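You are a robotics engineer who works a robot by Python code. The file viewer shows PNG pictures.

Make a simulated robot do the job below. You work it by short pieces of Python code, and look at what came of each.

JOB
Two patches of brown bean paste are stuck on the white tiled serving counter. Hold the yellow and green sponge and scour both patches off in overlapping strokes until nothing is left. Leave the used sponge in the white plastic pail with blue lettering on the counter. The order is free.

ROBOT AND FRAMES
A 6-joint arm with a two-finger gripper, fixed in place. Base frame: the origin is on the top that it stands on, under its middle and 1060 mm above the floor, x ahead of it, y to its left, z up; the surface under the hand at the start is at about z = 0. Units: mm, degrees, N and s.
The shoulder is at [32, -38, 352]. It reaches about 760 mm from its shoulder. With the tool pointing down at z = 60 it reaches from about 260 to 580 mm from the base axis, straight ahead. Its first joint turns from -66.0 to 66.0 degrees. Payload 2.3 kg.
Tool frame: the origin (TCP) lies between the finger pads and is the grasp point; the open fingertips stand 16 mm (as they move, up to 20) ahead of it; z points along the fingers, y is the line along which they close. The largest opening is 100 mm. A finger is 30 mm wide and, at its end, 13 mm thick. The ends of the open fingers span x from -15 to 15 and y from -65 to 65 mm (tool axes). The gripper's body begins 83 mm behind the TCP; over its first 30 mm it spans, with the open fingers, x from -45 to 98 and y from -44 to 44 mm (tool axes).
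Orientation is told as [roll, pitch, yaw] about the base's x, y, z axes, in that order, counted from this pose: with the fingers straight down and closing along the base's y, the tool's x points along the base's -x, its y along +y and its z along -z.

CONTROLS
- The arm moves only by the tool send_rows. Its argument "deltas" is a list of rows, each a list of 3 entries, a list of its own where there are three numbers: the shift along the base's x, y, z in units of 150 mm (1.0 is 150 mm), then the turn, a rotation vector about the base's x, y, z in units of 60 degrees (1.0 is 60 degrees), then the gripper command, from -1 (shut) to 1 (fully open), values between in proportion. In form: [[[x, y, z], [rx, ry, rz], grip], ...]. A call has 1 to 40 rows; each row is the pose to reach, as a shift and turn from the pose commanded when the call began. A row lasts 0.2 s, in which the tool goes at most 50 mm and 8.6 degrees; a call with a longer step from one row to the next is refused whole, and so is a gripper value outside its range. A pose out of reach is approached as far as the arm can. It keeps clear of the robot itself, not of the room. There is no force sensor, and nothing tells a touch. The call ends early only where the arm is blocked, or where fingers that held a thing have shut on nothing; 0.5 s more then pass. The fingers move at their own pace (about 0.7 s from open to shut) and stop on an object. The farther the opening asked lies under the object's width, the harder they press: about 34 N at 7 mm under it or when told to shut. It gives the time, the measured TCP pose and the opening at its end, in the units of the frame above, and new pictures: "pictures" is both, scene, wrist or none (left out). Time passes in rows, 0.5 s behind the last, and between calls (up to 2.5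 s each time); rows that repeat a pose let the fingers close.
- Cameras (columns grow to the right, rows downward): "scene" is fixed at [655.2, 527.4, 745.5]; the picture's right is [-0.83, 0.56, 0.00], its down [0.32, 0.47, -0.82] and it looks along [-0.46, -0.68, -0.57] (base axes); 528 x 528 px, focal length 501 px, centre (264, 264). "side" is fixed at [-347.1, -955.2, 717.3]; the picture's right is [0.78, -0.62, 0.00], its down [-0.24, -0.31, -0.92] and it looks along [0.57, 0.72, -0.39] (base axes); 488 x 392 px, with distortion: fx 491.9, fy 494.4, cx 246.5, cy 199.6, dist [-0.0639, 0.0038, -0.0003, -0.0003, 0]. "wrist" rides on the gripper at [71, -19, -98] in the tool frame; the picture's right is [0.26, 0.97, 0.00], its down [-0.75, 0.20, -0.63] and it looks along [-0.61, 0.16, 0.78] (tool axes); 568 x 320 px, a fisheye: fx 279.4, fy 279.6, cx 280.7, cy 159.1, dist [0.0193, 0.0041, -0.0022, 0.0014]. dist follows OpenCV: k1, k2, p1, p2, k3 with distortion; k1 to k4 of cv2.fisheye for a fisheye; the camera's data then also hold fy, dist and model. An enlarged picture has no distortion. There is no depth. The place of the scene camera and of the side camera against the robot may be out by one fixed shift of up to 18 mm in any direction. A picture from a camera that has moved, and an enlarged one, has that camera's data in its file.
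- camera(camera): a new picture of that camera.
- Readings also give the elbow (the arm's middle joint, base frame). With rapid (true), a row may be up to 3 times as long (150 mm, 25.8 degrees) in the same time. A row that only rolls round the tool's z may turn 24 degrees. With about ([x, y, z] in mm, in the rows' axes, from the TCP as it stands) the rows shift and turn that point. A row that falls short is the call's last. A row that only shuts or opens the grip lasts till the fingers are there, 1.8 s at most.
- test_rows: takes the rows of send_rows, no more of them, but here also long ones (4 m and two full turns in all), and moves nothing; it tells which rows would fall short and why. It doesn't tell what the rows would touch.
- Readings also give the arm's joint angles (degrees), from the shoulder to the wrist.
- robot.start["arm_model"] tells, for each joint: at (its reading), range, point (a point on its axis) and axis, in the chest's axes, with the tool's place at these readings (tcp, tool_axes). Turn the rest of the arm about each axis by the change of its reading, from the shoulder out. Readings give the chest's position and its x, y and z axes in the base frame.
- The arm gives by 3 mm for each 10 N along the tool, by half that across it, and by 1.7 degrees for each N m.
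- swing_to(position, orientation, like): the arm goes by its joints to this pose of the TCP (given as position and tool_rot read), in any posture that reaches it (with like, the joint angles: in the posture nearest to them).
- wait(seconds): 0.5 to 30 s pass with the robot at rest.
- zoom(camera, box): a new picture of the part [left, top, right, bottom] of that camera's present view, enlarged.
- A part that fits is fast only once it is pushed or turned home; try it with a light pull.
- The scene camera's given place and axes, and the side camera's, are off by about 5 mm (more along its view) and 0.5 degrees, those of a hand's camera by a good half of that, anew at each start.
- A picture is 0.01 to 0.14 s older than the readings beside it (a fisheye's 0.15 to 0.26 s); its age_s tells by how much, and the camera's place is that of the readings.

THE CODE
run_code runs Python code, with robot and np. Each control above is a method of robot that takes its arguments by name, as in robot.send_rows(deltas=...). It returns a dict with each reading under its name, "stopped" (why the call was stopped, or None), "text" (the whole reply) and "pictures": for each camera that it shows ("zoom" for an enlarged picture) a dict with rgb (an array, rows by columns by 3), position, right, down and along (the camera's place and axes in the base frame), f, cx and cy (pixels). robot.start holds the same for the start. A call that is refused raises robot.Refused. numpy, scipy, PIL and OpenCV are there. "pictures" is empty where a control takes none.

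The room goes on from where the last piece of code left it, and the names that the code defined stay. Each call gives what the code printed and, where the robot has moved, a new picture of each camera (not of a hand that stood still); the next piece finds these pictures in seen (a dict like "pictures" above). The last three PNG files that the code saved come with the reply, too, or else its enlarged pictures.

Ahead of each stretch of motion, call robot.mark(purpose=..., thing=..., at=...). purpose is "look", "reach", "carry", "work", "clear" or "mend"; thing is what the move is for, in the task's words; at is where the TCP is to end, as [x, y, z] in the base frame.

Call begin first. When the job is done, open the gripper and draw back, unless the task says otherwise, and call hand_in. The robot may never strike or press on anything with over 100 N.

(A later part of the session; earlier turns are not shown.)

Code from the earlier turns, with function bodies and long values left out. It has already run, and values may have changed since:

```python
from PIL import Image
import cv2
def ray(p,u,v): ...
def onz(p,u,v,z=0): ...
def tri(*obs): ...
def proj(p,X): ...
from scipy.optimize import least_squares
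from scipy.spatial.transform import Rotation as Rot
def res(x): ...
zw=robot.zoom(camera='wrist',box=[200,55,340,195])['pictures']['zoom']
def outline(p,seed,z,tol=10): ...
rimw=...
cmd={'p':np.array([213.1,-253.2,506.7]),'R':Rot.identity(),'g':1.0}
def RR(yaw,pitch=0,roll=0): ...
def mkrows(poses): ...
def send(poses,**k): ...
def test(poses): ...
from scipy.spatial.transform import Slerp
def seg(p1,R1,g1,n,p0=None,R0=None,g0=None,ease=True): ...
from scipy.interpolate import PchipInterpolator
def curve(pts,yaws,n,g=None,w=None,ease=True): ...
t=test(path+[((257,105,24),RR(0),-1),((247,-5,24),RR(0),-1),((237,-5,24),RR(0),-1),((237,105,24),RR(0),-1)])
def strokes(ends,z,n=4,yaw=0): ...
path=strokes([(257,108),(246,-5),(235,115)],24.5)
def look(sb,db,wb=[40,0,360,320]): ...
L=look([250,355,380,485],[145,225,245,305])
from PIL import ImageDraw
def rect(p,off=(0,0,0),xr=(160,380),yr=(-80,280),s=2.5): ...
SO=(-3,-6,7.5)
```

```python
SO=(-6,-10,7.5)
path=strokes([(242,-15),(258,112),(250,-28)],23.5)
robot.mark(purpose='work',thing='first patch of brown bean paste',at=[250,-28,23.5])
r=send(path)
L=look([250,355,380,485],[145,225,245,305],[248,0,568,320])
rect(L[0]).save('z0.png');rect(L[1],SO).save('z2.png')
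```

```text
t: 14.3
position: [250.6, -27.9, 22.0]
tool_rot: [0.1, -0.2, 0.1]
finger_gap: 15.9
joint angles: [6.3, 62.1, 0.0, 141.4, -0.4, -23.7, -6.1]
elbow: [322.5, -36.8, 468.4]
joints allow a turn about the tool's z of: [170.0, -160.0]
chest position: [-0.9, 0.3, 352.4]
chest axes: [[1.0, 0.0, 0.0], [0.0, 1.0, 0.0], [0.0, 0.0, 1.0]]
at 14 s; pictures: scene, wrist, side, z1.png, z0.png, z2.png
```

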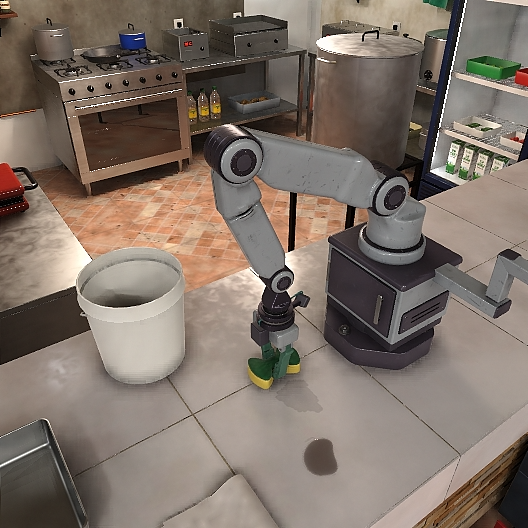

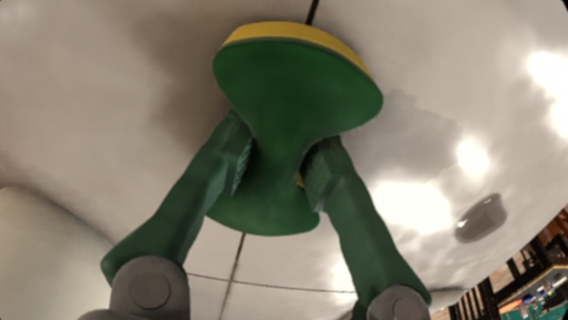

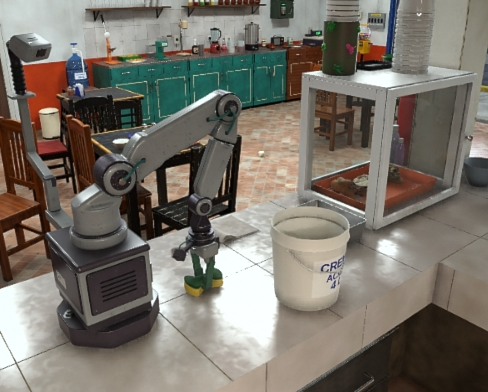

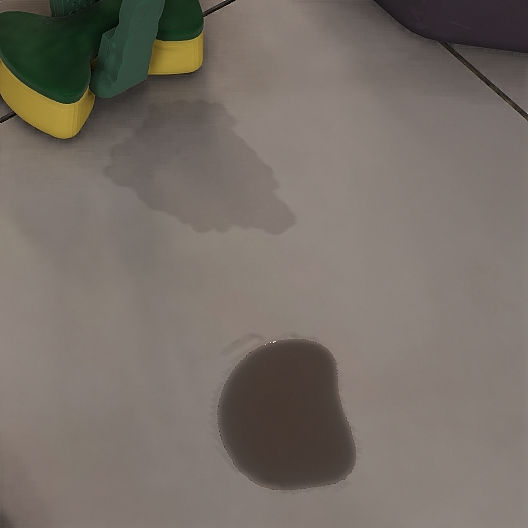

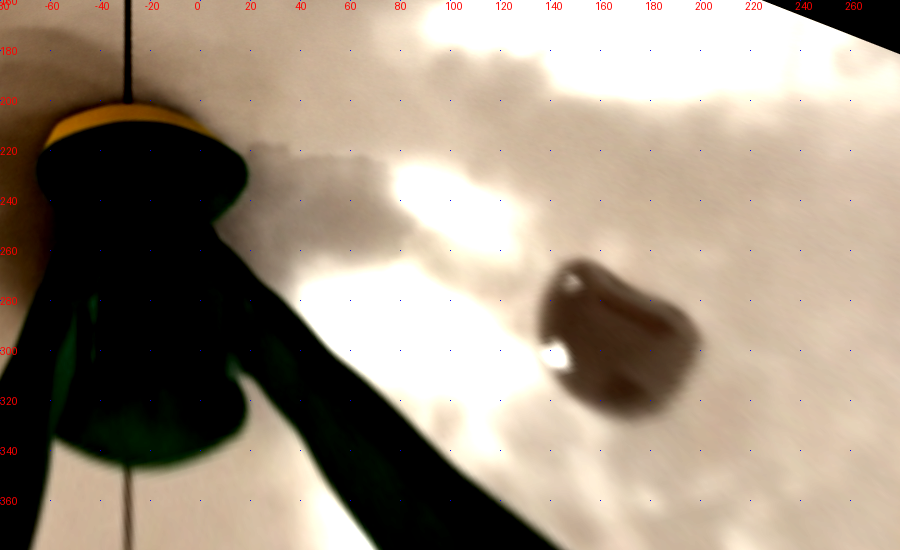

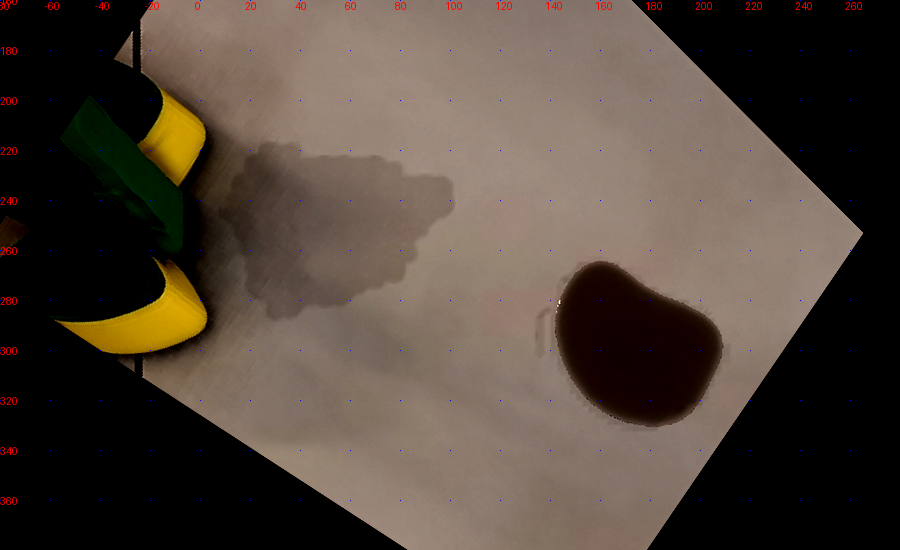

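```python
def rraw(p,off=SO,xr=(160,380),yr=(-80,280),s=2.5):
    xs=np.arange(xr[0],xr[1],1/s);ys=np.arange(yr[0],yr[1],1/s)
    Y,X=np.meshgrid(ys,xs)
    D=np.stack([X+off[0],Y+off[1],0*X+off[2]],-1)-p['position']
    c=D@p['along'];a=(D@p['right'])/c;b=(D@p['down'])/c
    return cv2.remap(p['rgb'],(p['f']*a+p['cx']).astype(np.float32),(p['f']*b+p['cy']).astype(np.float32),cv2.INTER_LINEAR).astype(float)
def prof(im,y,xs=range(205,300,5)):
    return np.array([im[int((x-160)*2.5)-3:int((x-160)*2.5)+3,int((y+80)*2.5)-5:int((y+80)*2.5)+5].mean() for x in xs])
H=[rraw(L[1])]
for y in (30,50,70,90): print(y,prof(H[-1],y).round(0))
a=robot.zoom(camera='scene',box=[235,320,323,408])['pictures']['zoom']
b=robot.zoom(camera='side',box=[165,245,245,309])['pictures']['zoom']
Image.fromarray(a['rgb']).resize((1056,1056),Image.BICUBIC).save('z0.png')
Image.fromarray(np.clip((b['rgb']/255.)**0.6*255,0,255).astype(np.uint8)).resize((976,784),Image.BICUBIC).save('z1.png')
```

```text
30 [124. 126. 125. 108. 101.  92.  91.  94.  95.  94.  94.  95.  97.  98.
 100. 103. 103. 117. 120.]
50 [132. 131. 131. 130. 115. 114. 111. 107. 106. 104. 107. 110. 112. 109.
 106. 104. 117. 118. 118.]
70 [132. 131. 131. 132. 118. 118. 116. 114. 113. 112. 114. 114. 115. 114.
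 115. 123. 118. 115. 115.]
90 [135. 134. 134. 134. 135. 127. 120. 120. 119. 119. 127. 131. 129. 129.
 128. 126. 123. 122. 120.]
at 14 s; pictures: z0.png, z1.png
```

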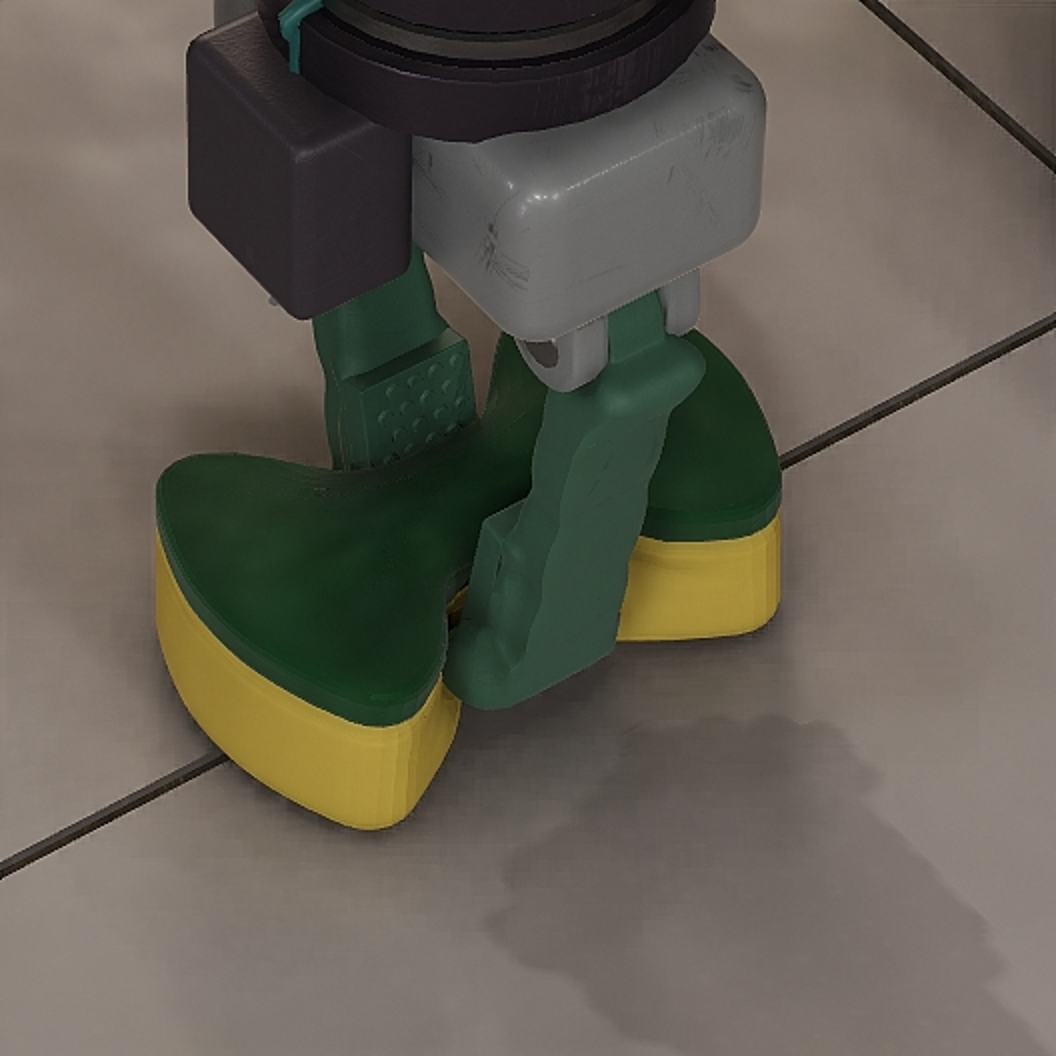

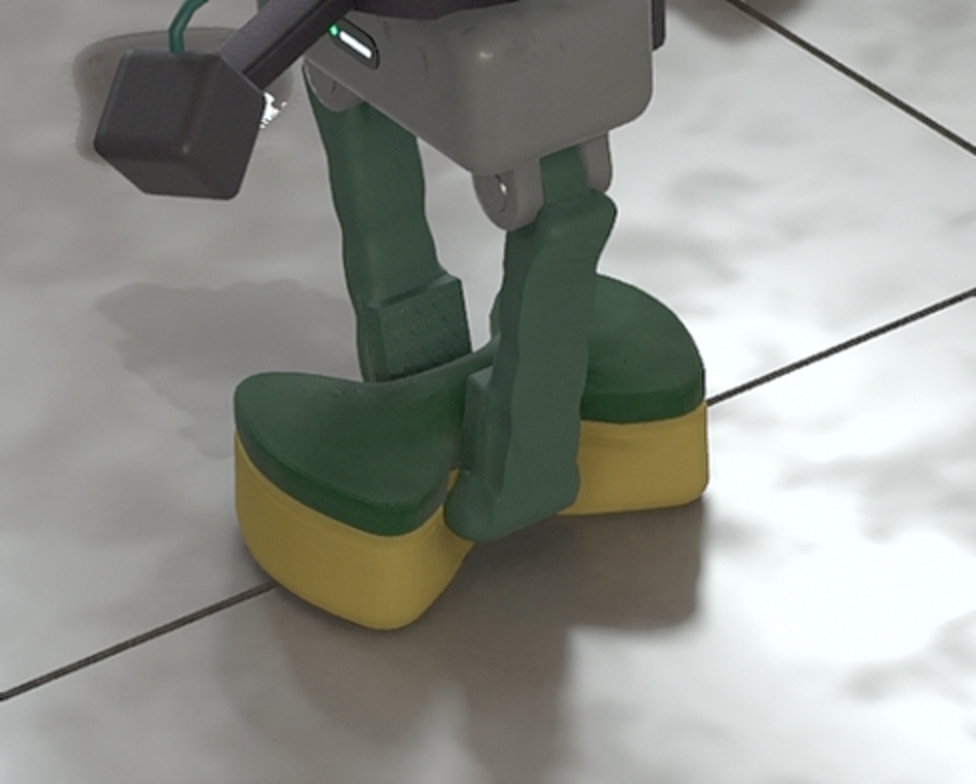

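```python
path=strokes([(240,104),(248,0),(256,100),(262,0),(246,104),(250,-28)],23.5)
robot.mark(purpose='work',thing='first patch of brown bean paste',at=[250,-28,23.5])
r=send(path)
L=look([250,355,380,485],[145,225,245,305],[248,0,568,320])
rect(L[1],SO).save('z0.png')
H.append(rraw(L[1]))
for y in (30,50,70,90): print(y,prof(H[-1],y).round(0))
```

```text
t: 19.5
position: [249.7, -28.1, 24.5]
tool_rot: [0.0, -0.1, 0.1]
finger_gap: 15.9
joint angles: [6.6, 61.6, 0.0, 141.7, -0.1, -23.4, -6.6]
elbow: [323.6, -36.3, 471.6]
joints allow a turn about the tool's z of: [180.0, -160.0]
chest position: [-0.9, 0.3, 352.4]
chest axes: [[1.0, 0.0, 0.0], [0.0, 1.0, 0.0], [0.0, 0.0, 1.0]]
30 [126. 126. 127. 116. 110.  98.  96.  99.  99.  99.  99. 100. 102. 103.
 105. 108. 108. 117. 119.]
50 [133. 132. 131. 130. 120. 118. 115. 112. 110. 109. 111. 113. 115. 114.
 110. 108. 117. 118. 118.]
70 [132. 131. 131. 132. 122. 122. 121. 118. 117. 117. 118. 118. 118. 118.
 118. 123. 119. 115. 115.]
90 [135. 134. 134. 134. 135. 130. 125. 126. 124. 124. 129. 131. 129. 129.
 128. 126. 123. 122. 121.]
at 19 s; pictures: scene, wrist, side, z1.png, z2.png, z0.png
```

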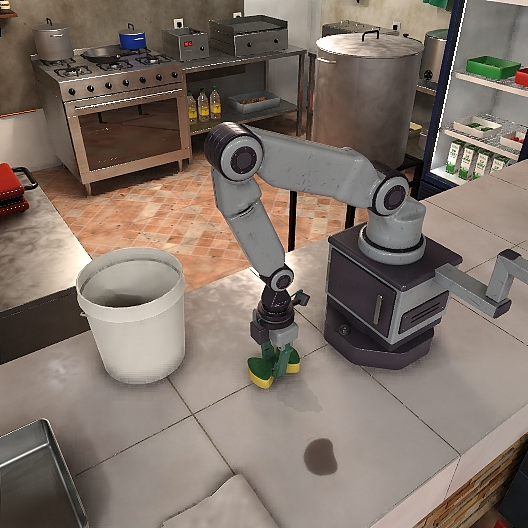

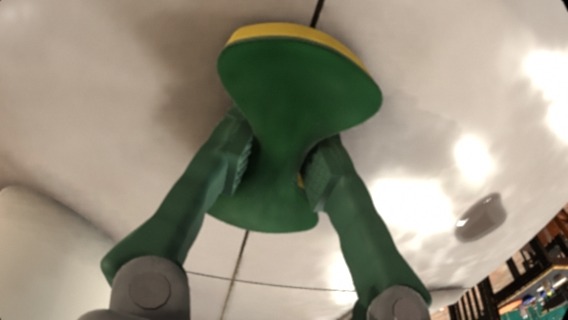

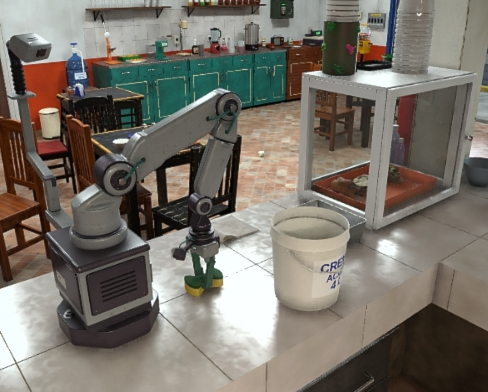

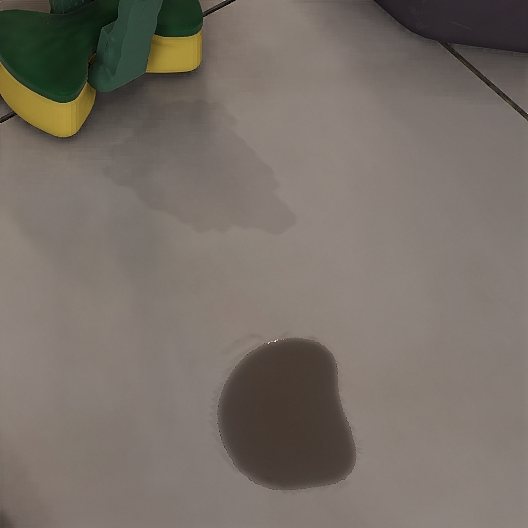

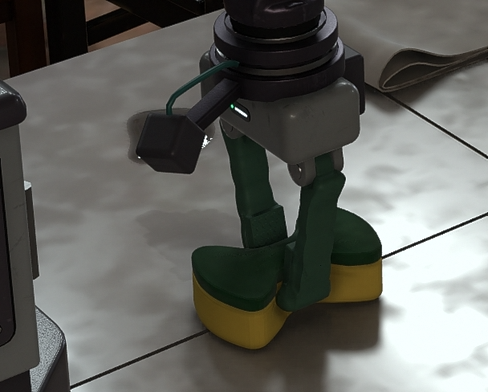

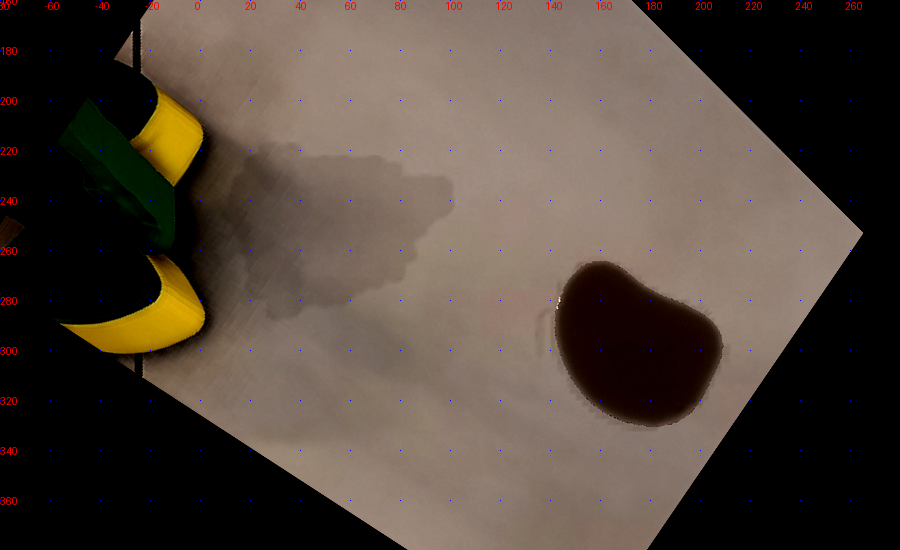

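```python
path=curve([(252,50,23.5),(285,115,23.5),(296,160,23.5),(296,238,23.5)],[0,0,0,0],8)
save=cmd['p'].copy();cmd['p']=path[-1][0].copy()
path+=strokes([(306,118),(287,238),(298,118),(308,238),(296,98)],23.5)
cmd['p']=save
pp=np.array([save]+[p[0] for p in path]);print(np.linalg.norm(np.diff(pp,axis=0),axis=1).max())
robot.mark(purpose='work',thing='second patch of brown bean paste',at=[296,98,23.5])
r=send(path)
L=look([250,365,390,505],[145,225,245,305],[248,0,568,320])
rect(L[1],SO).save('z0.png')
H.append(rraw(L[1]))
```

```text
43.93373101174215
t: 25.6
position: [298.7, 99.7, 23.7]
tool_rot: [0.0, -0.1, 0.1]
finger_gap: 15.9
joint angles: [-18.2, 59.2, 0.0, 127.9, 0.1, -7.3, 18.1]
elbow: [303.9, 101.0, 482.5]
joints allow a turn about the tool's z of: [150.0, -190.0]
chest position: [-0.9, 0.3, 352.4]
chest axes: [[1.0, 0.0, 0.0], [0.0, 1.0, 0.0], [0.0, 0.0, 1.0]]
at 26 s; pictures: scene, wrist, side, z1.png, z2.png, z0.png
```

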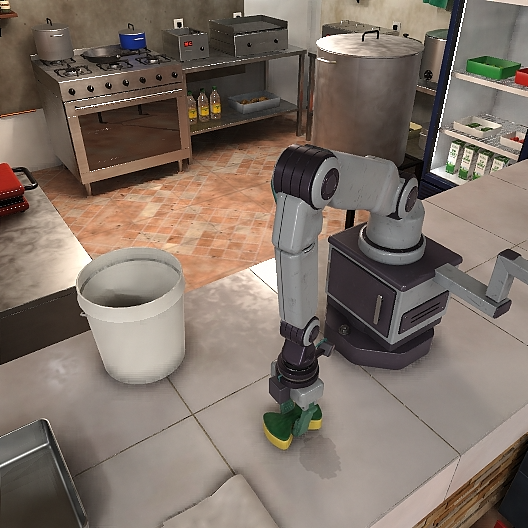

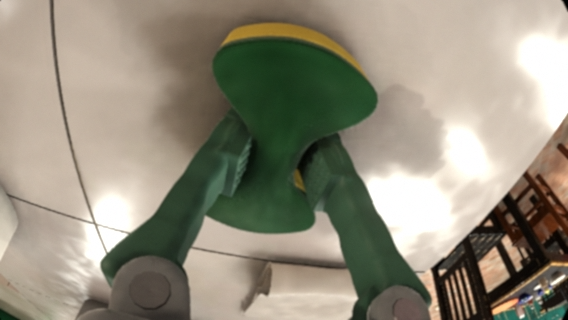

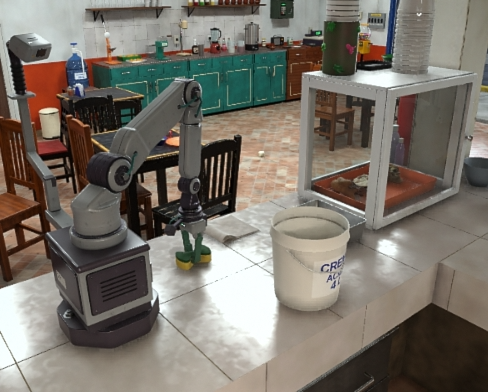

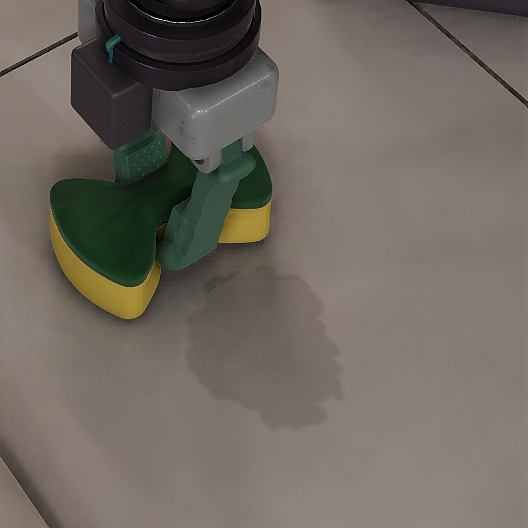

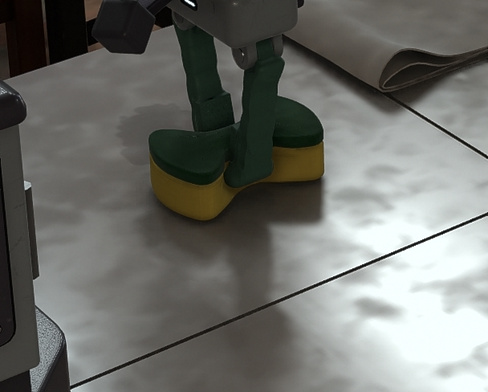

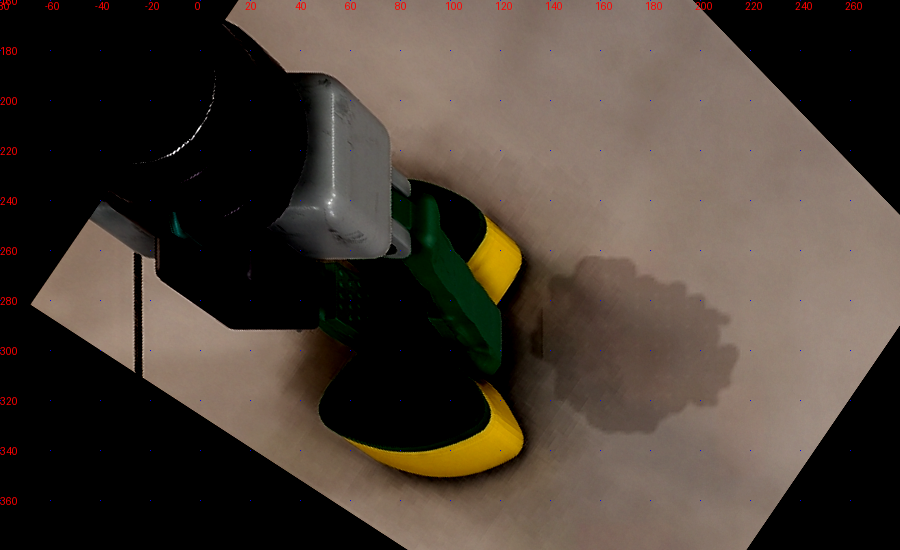

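```python
a=robot.zoom(camera='scene',box=[275,405,363,493])['pictures']['zoom']
b=robot.zoom(camera='wrist',box=[40,0,260,180])['pictures']['zoom']
c=robot.zoom(camera='wrist',box=[320,50,480,210])['pictures']['zoom']
def enh(p,lo=70,k=2.6): return Image.fromarray(np.clip((p['rgb'].astype(float)-lo)*k,0,255).astype(np.uint8))
enh(a).resize((900,900),Image.BICUBIC).save('z0.png');enh(b,70,1.8).save('z1.png');enh(c,60,1.6).save('z2.png')
```

```text
at 26 s; pictures: z0.png, z1.png, z2.png
```

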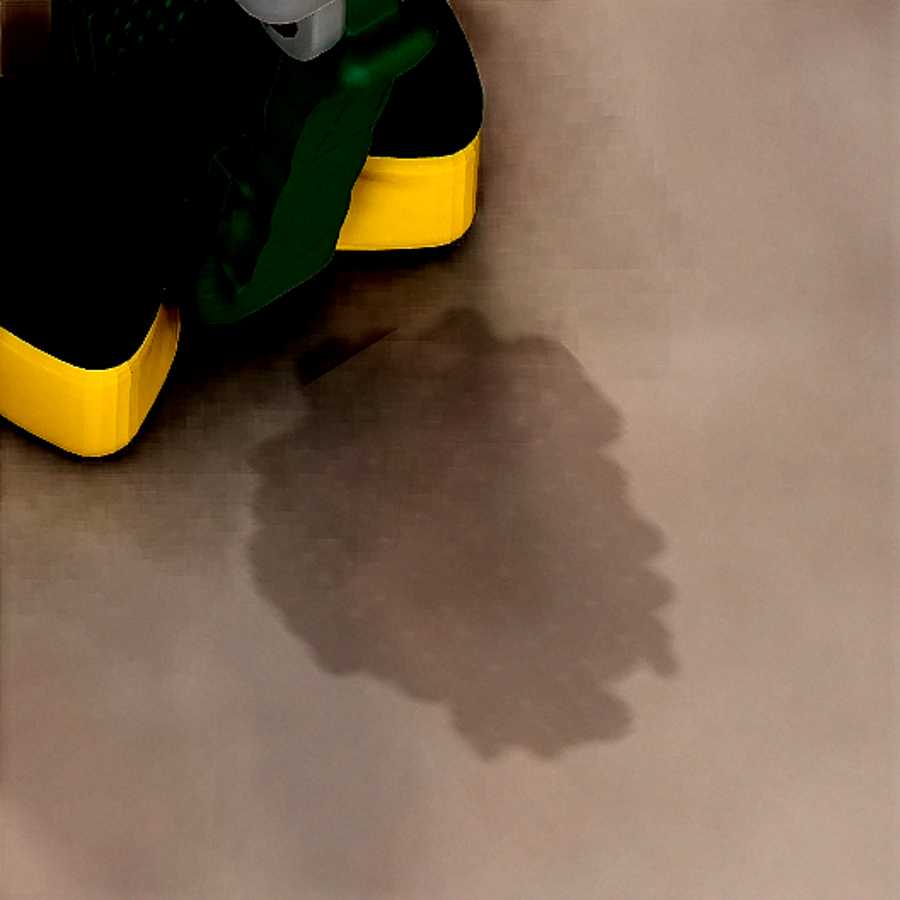

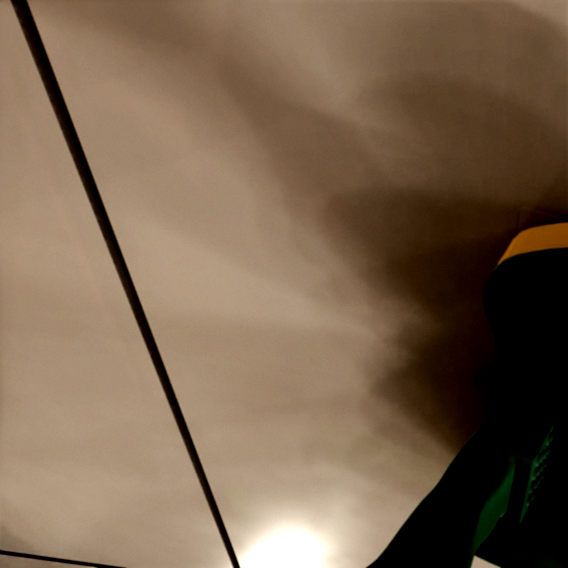

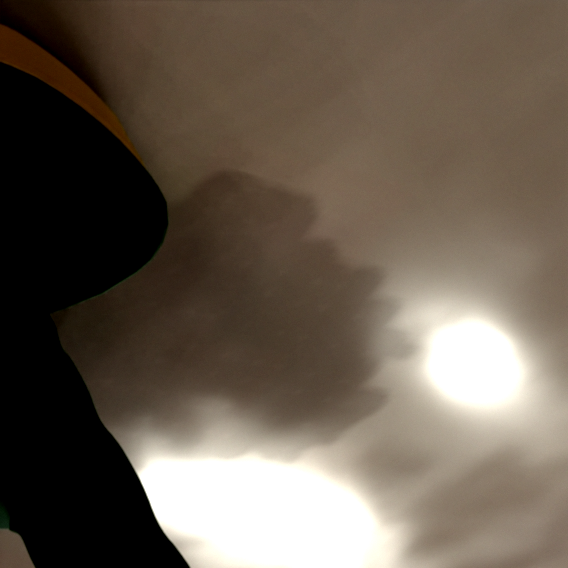

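```python
path=strokes([(286,236),(296,118),(306,236),(296,98)],23.5)
robot.mark(purpose='work',thing='second patch of brown bean paste',at=[296,98,23.5])
r=send(path)
a=robot.zoom(camera='scene',box=[275,405,363,493])['pictures']['zoom']
c=robot.zoom(camera='wrist',box=[320,50,480,210])['pictures']['zoom']
enh(a).resize((900,900),Image.BICUBIC).save('z0.png');enh(c,60,1.6).save('z2.png')
```

```text
t: 29.2
position: [297.4, 99.5, 24.6]
tool_rot: [0.1, -0.2, 0.1]
finger_gap: 15.9
joint angles: [-18.4, 59.3, 0.0, 128.3, 0.2, -7.9, 18.1]
elbow: [302.6, 101.6, 483.4]
joints allow a turn about the tool's z of: [150.0, -190.0]
chest position: [-0.9, 0.3, 352.4]
chest axes: [[1.0, 0.0, 0.0], [0.0, 1.0, 0.0], [0.0, 0.0, 1.0]]
at 29 s; pictures: scene, wrist, side, z0.png, z2.png
```

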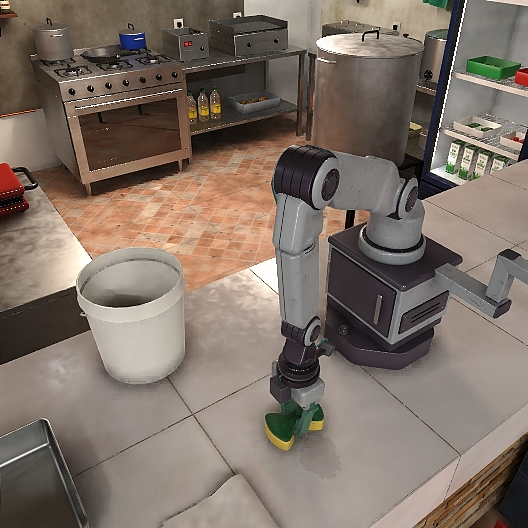

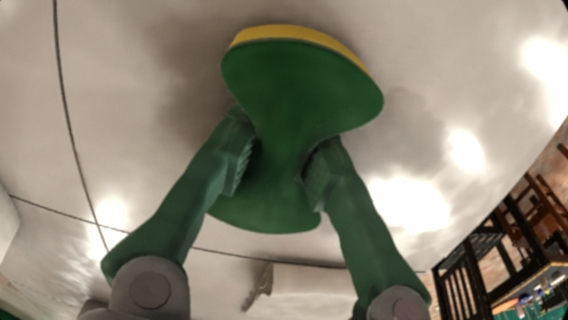

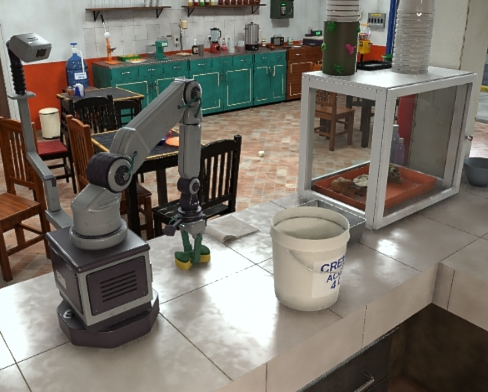

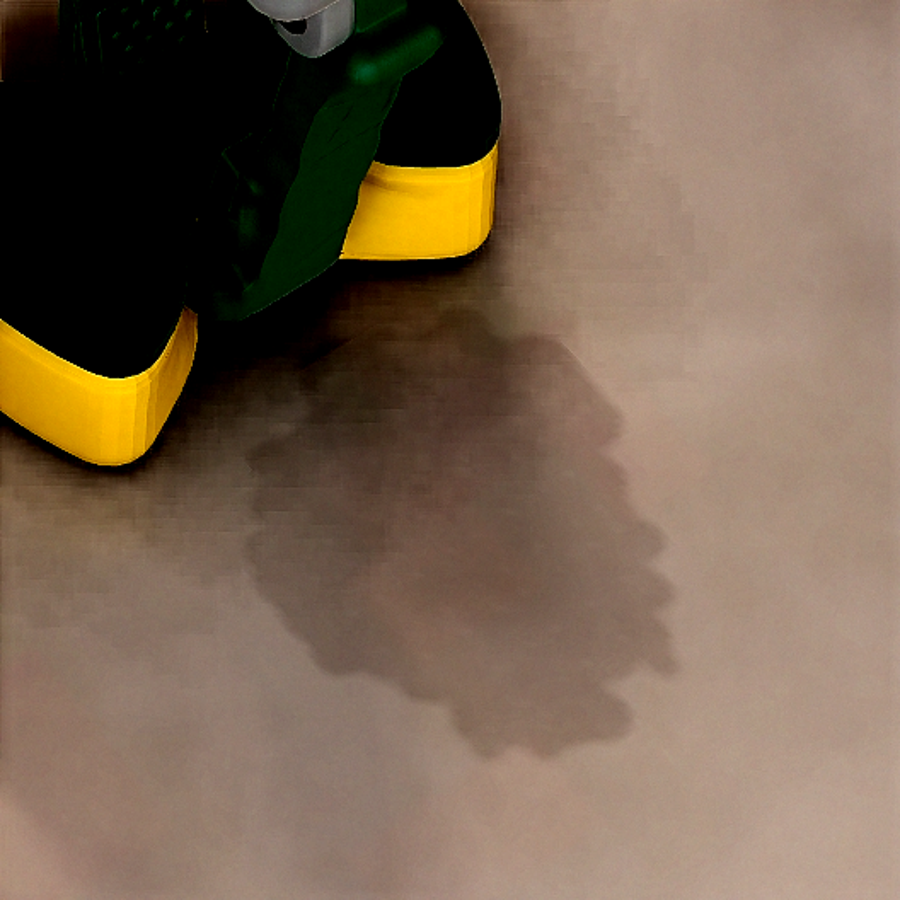

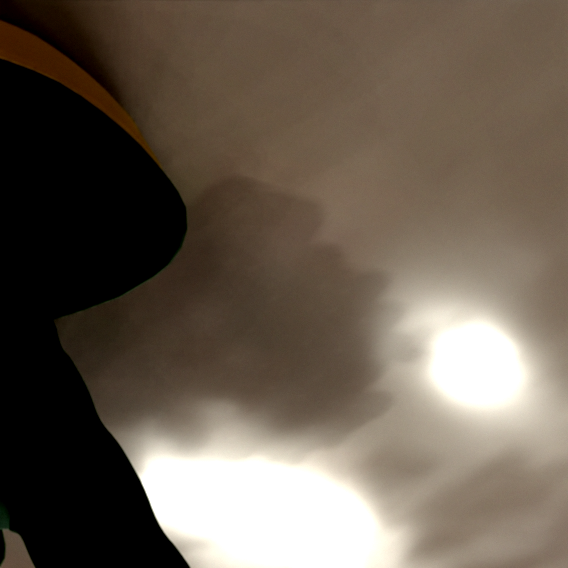

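```python
C=np.array([440.5,-215.4])
floor=[(180,235),(230,283),(290,298),(350,288),(395,255)]
step=[(95,350),(110,405),(160,455),(220,482),(290,487),(350,477),(410,447),(448,403),(464,360)]
outer=[(200,100),(250,68),(290,62),(340,70),(390,105)]
for nm,pts,zs in (('floor',floor,(0,5,10,15)),('step',step,(170,175,180,185)),('outer',outer,(0,5,10))):
    for z in zs: print(nm,z,np.array([np.linalg.norm(onz(zw,u,v,z)[:2]-C) for u,v in pts]))
a=robot.zoom(camera='scene',box=[250,310,350,410])['pictures']['zoom']
b=robot.zoom(camera='side',box=[135,180,245,270])['pictures']['zoom']
GA,GB=a,b
g=lambda p:Image.fromarray(np.clip((p['rgb']/255.)**0.6*255,0,255).astype(np.uint8)).resize((p['rgb'].shape[1]*2,p['rgb'].shape[0]*2),Image.BICUBIC)
g(a).save('z0.png');g(b).save('z1.png')
T=np.array([297.4,99.5,24.6])
for q in ([-71,-19,98],[-98,-19,110],[45,16,83],[45,-16,83],[0,0,83]):
    print(q,2*proj(a,T+q+SO),2*proj(b,T+q+np.array([-5,-5,7.5])))
```

```text
floor 0 [78.7 79.1 78.4 79.7 80.1]
floor 5 [76.9 76.2 75.3 76.9 78.2]
floor 10 [75.2 73.4 72.1 74.2 76.4]
floor 15 [73.6 70.6 69.  71.4 74.6]
step 170 [93.5 97.7 98.1 97.5 94.  93.2 92.9 91.6 91. ]
step 175 [92.2 95.  94.3 93.1 89.4 89.  89.6 89.5 90. ]
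step 180 [91.  92.5 90.6 88.7 84.9 84.8 86.5 87.6 89.1]
step 185 [89.9 90.1 86.9 84.3 80.3 80.7 83.4 85.8 88.4]
outer 0 [78.3 80.1 80.4 81.2 80.5]
outer 5 [79.4 81.8 82.2 83.  81.7]
outer 10 [80.6 83.5 84.1 84.7 82.9]
[-71, -19, 98] [768.7 457.8] [332.3 458.3]
[-98, -19, 110] [900.6 338.5] [251.2 447.8]
[45, 16, 83] [315.5 979.9] [589.6 361. ]
[45, -16, 83] [193.7 843.4] [645.3 394.8]
[0, 0, 83] [489.5 782.8] [499.2 416.2]
at 29 s; pictures: z0.png, z1.png
```

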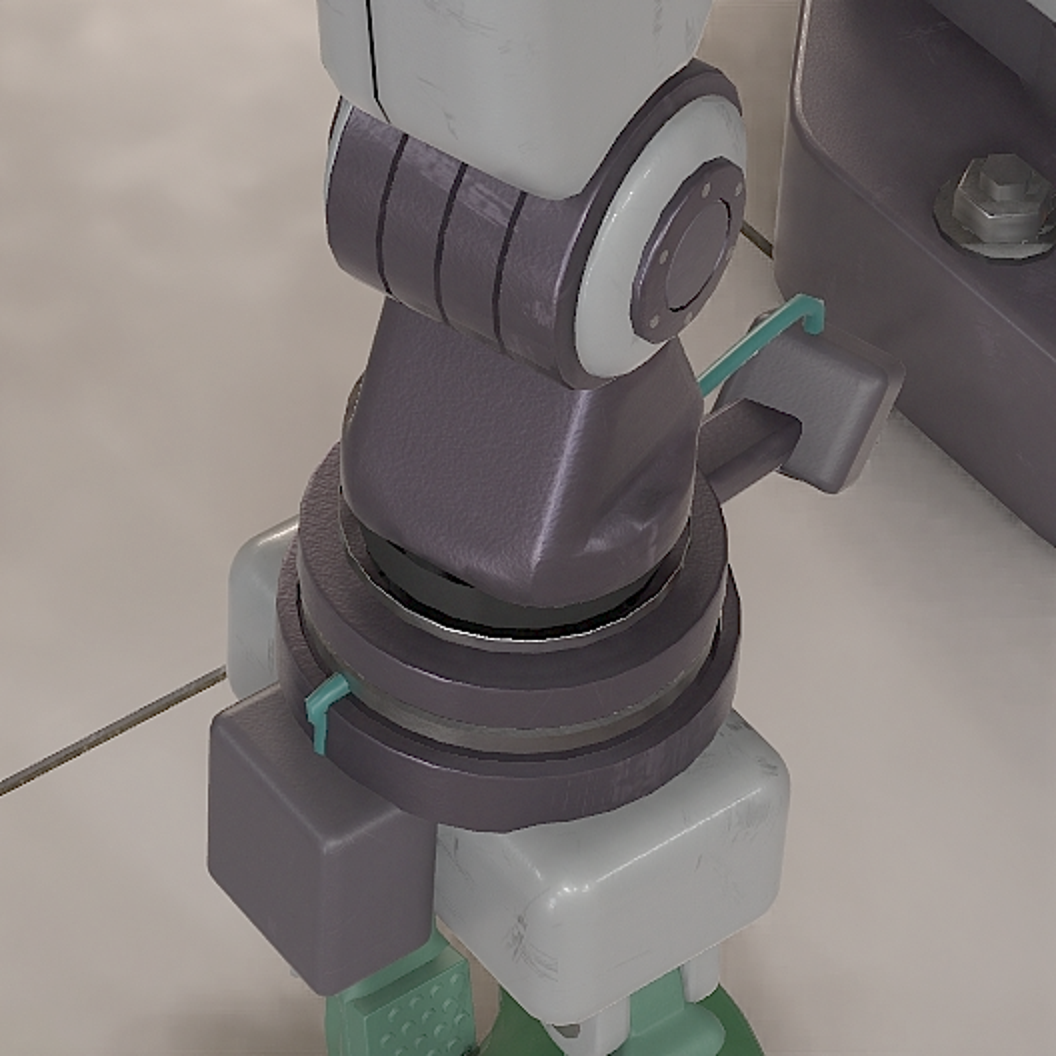

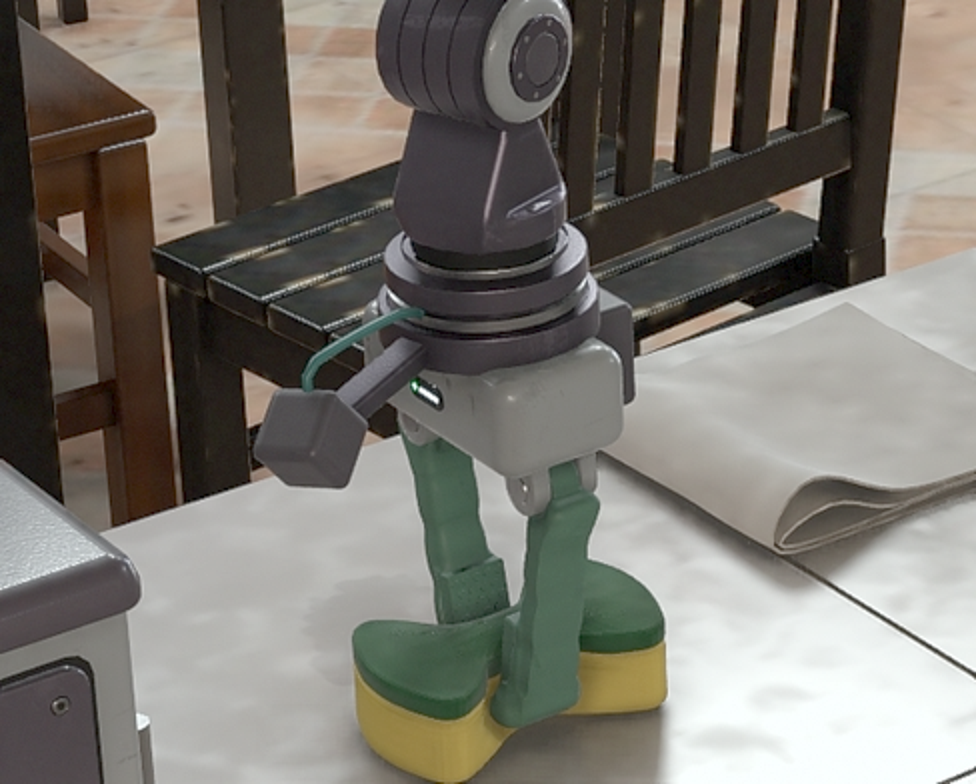

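```python
RP=Rot.from_euler('y',6,degrees=True)*RR(-15)
n=14
path=curve([(301,90,90),(335,22,225),(392,-92,276),(452.5,-215.4,262)],[0,0,0,0],n)
sl=Slerp([0,1],Rot.concatenate([cmd['R'],RP]))
path=[(p,sl(float(np.clip((i-1)/(n-2),0,1))),g_) for i,(p,_,g_) in enumerate(path)]
pp=np.array([cmd['p']]+[p[0] for p in path]);print(np.linalg.norm(np.diff(pp,axis=0),axis=1).max())
for p in pp: print(p,round(np.linalg.norm(p[:2]-C)))
t=test(path+[((452.5,-215.4,z),RP,-1) for z in (220,180,140,100,60,43)])
if 'every row is in reach' in t['text']:
    robot.mark(purpose='carry',thing='used sponge to the white plastic pail',at=[454,-215,43])
    r=send(path)
    a=robot.zoom(camera='scene',box=[230,345,390,505])['pictures']['zoom']
    enh(a).resize((900,900),Image.BICUBIC).save('z0.png')
    WP=robot.camera(camera='wrist')['pictures']['wrist']
    Image.fromarray(WP['rgb']).resize((1136,640),Image.BICUBIC).save('z1.png')
    b=robot.zoom(camera='side',box=[245,130,385,320])['pictures']['zoom']
    Image.fromarray(b['rgb']).save('z2.png')
```

```text
46.09488161234505
[296.   98.   23.5] 345
[297.   96.7  45.3] 343
[299.2  93.   73. ] 339
[302.9  86.7 104.8] 332
[309.2  74.4 142.1] 318
[318.4  55.6 181. ] 297
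[330.   32.1 214.7] 271
[343.8   4.4 239. ] 240
[362.2 -32.2 260.3] 199
[381.8 -71.4 273.8] 156
[ 399.6 -107.4  276. ] 116
[ 415.9 -140.5  275.1] 79
[ 430.5 -170.3  272.3] 46
[ 442.9 -195.7  267.5] 20
[ 452.5 -215.4  262. ] 12
every row is in reach
t: 32.4
position: [452.9, -216.8, 261.9]
tool_rot: [-1.5, 6.0, -14.9]
finger_gap: 15.9
joint angles: [24.4, 47.1, 0.0, 63.3, -2.6, 75.1, -8.9]
elbow: [260.4, -116.0, 534.0]
joints allow a turn about the tool's z of: [180.0, -160.0]
chest position: [-0.9, 0.3, 352.4]
chest axes: [[1.0, 0.0, 0.0], [0.0, 1.0, 0.0], [0.0, 0.0, 1.0]]
at 32 s; pictures: scene, wrist, side, z0.png, z1.png, z2.png
```

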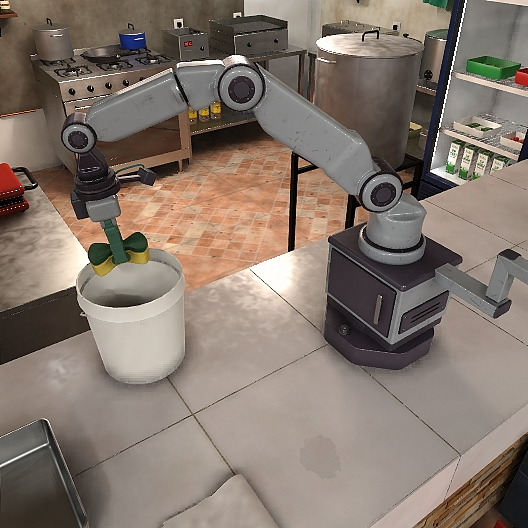

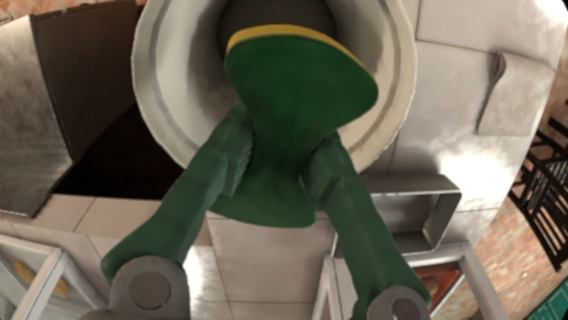

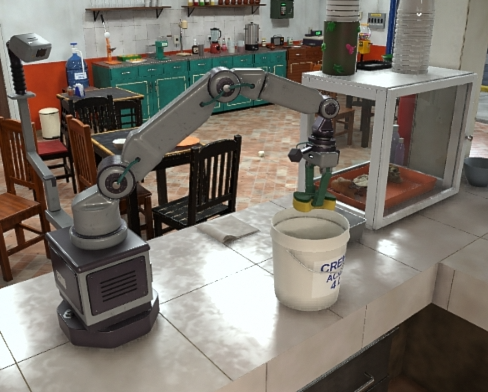

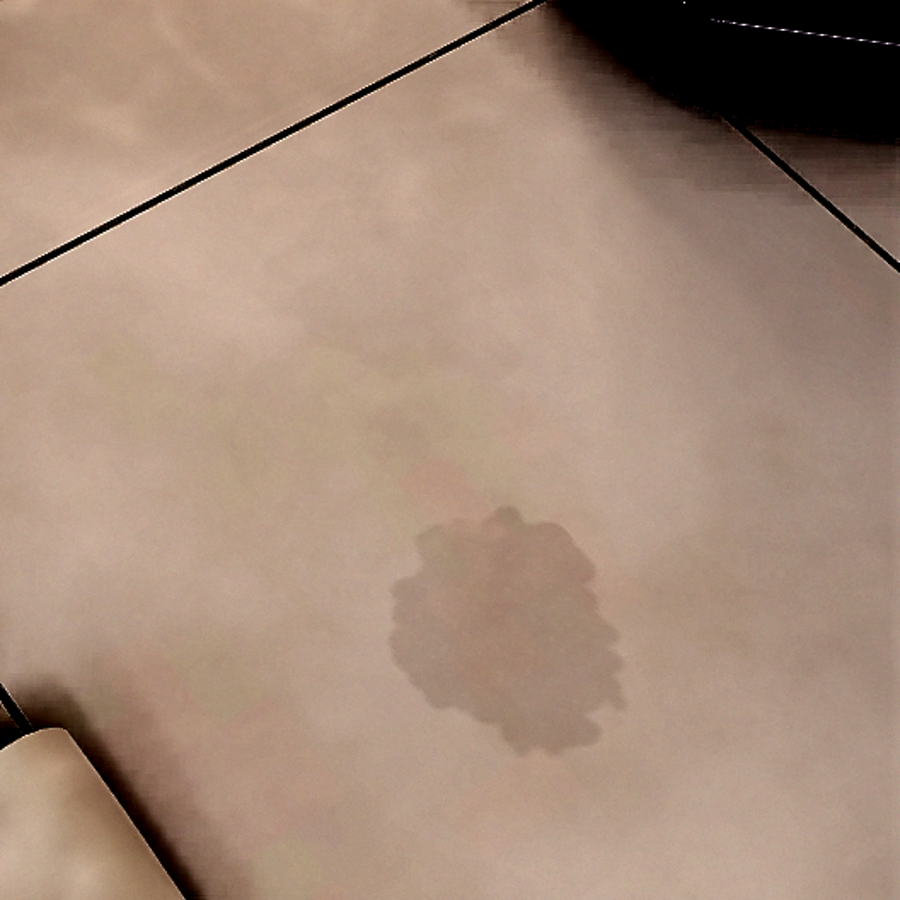

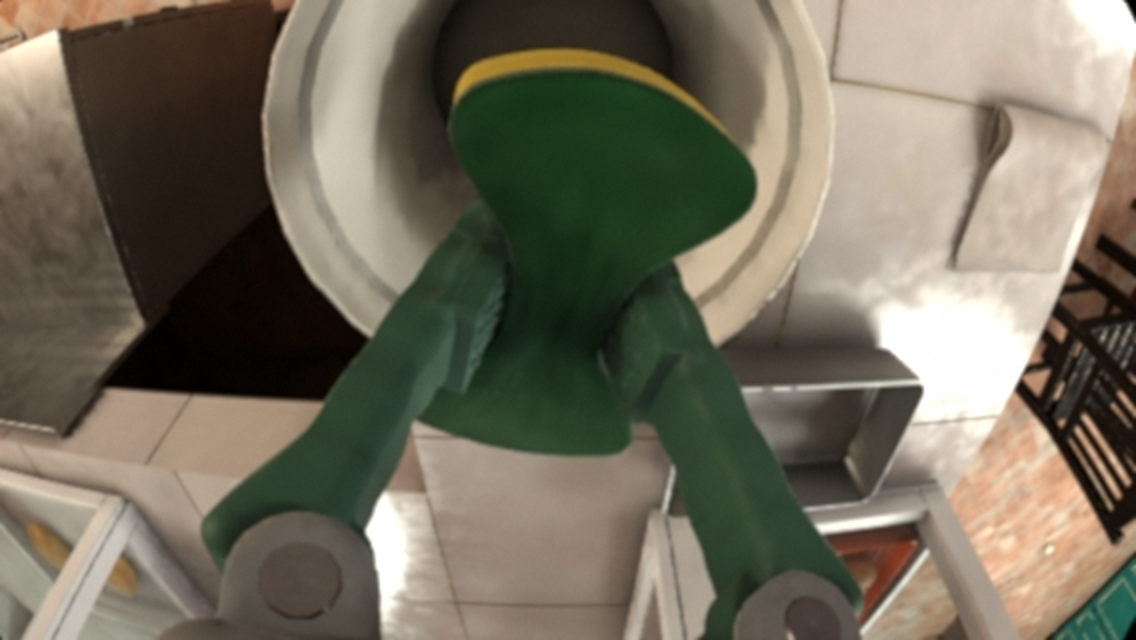

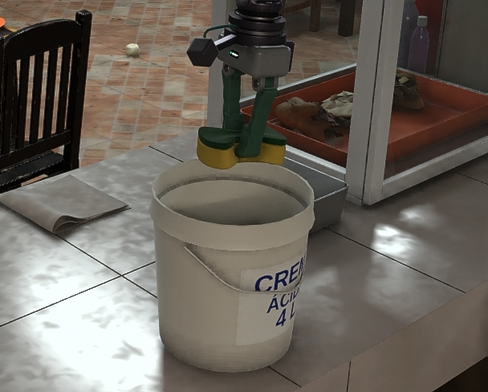

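```python
r=robot.wait(seconds=6);print(r['text'])
a=robot.zoom(camera='scene',box=[230,345,390,505])['pictures']['zoom']
enh(a).resize((900,900),Image.BICUBIC).save('z0.png')
WP=robot.camera(camera='wrist')['pictures']['wrist']
Image.fromarray(WP['rgb']).resize((1136,640),Image.BICUBIC).save('z1.png')
rimp=[(296,2),(272,55),(262,120),(272,195),(305,270),(360,332),(735,337),(790,275),(822,205),(833,135),(826,65),(803,5)]
def res(x):
    r=[]
    for p,pts in ((zw,rimw),(WP,[((u-.5)/2,(v-.5)/2) for u,v in rimp])):
        for u,v in pts:
            X=onz(p,u,v,x[2]);r.append(np.hypot(X[0]-x[0],X[1]-x[1])-x[3])
    return r
s=least_squares(res,[440,-215,202,93]);print(s.x,np.std(s.fun),s.fun)
fl=[(458,3),(438,40),(433,75),(443,112),(650,3),(668,35),(673,68)]
for z in (3,8):
    pts=np.array([onz(WP,u/2,v/2,z) for u,v in fl])
    s2=least_squares(lambda x:np.hypot(pts[:,0]-x[0],pts[:,1]-x[1])-x[2],[430,-200,90]);print(z,s2.x)
```

```text
t: 38.4
position: [452.7, -215.3, 263.3]
tool_rot: [-1.6, 5.9, -14.7]
finger_gap: 15.9
joint angles: [24.4, 47.0, 0.0, 63.6, -2.6, 74.9, -8.8]
elbow: [260.8, -119.2, 535.6]
chest position: [-0.9, 0.3, 352.4]
chest axes: [[1.0, 0.0, 0.0], [0.0, 1.0, 0.0], [0.0, 0.0, 1.0]]
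[ 439.9 -218.3  204.6   92.5] 2.214848447862775 [-1.9 -1.1 -1.7 -0.1 -0.1  0.5  0.9  2.8  3.4  3.   2.3  1.5 -1.  -1.4
 -2.8 -3.4 -0.7  0.8  1.7  2.2  3.1  3.5  1.2 -0.7 -2.2 -3.  -3.3 -3.6]
3 [ 443.8 -220.8   77.2]
8 [ 443.1 -220.7   76.1]
at 38 s; pictures: scene, wrist, side, z0.png, z1.png
```

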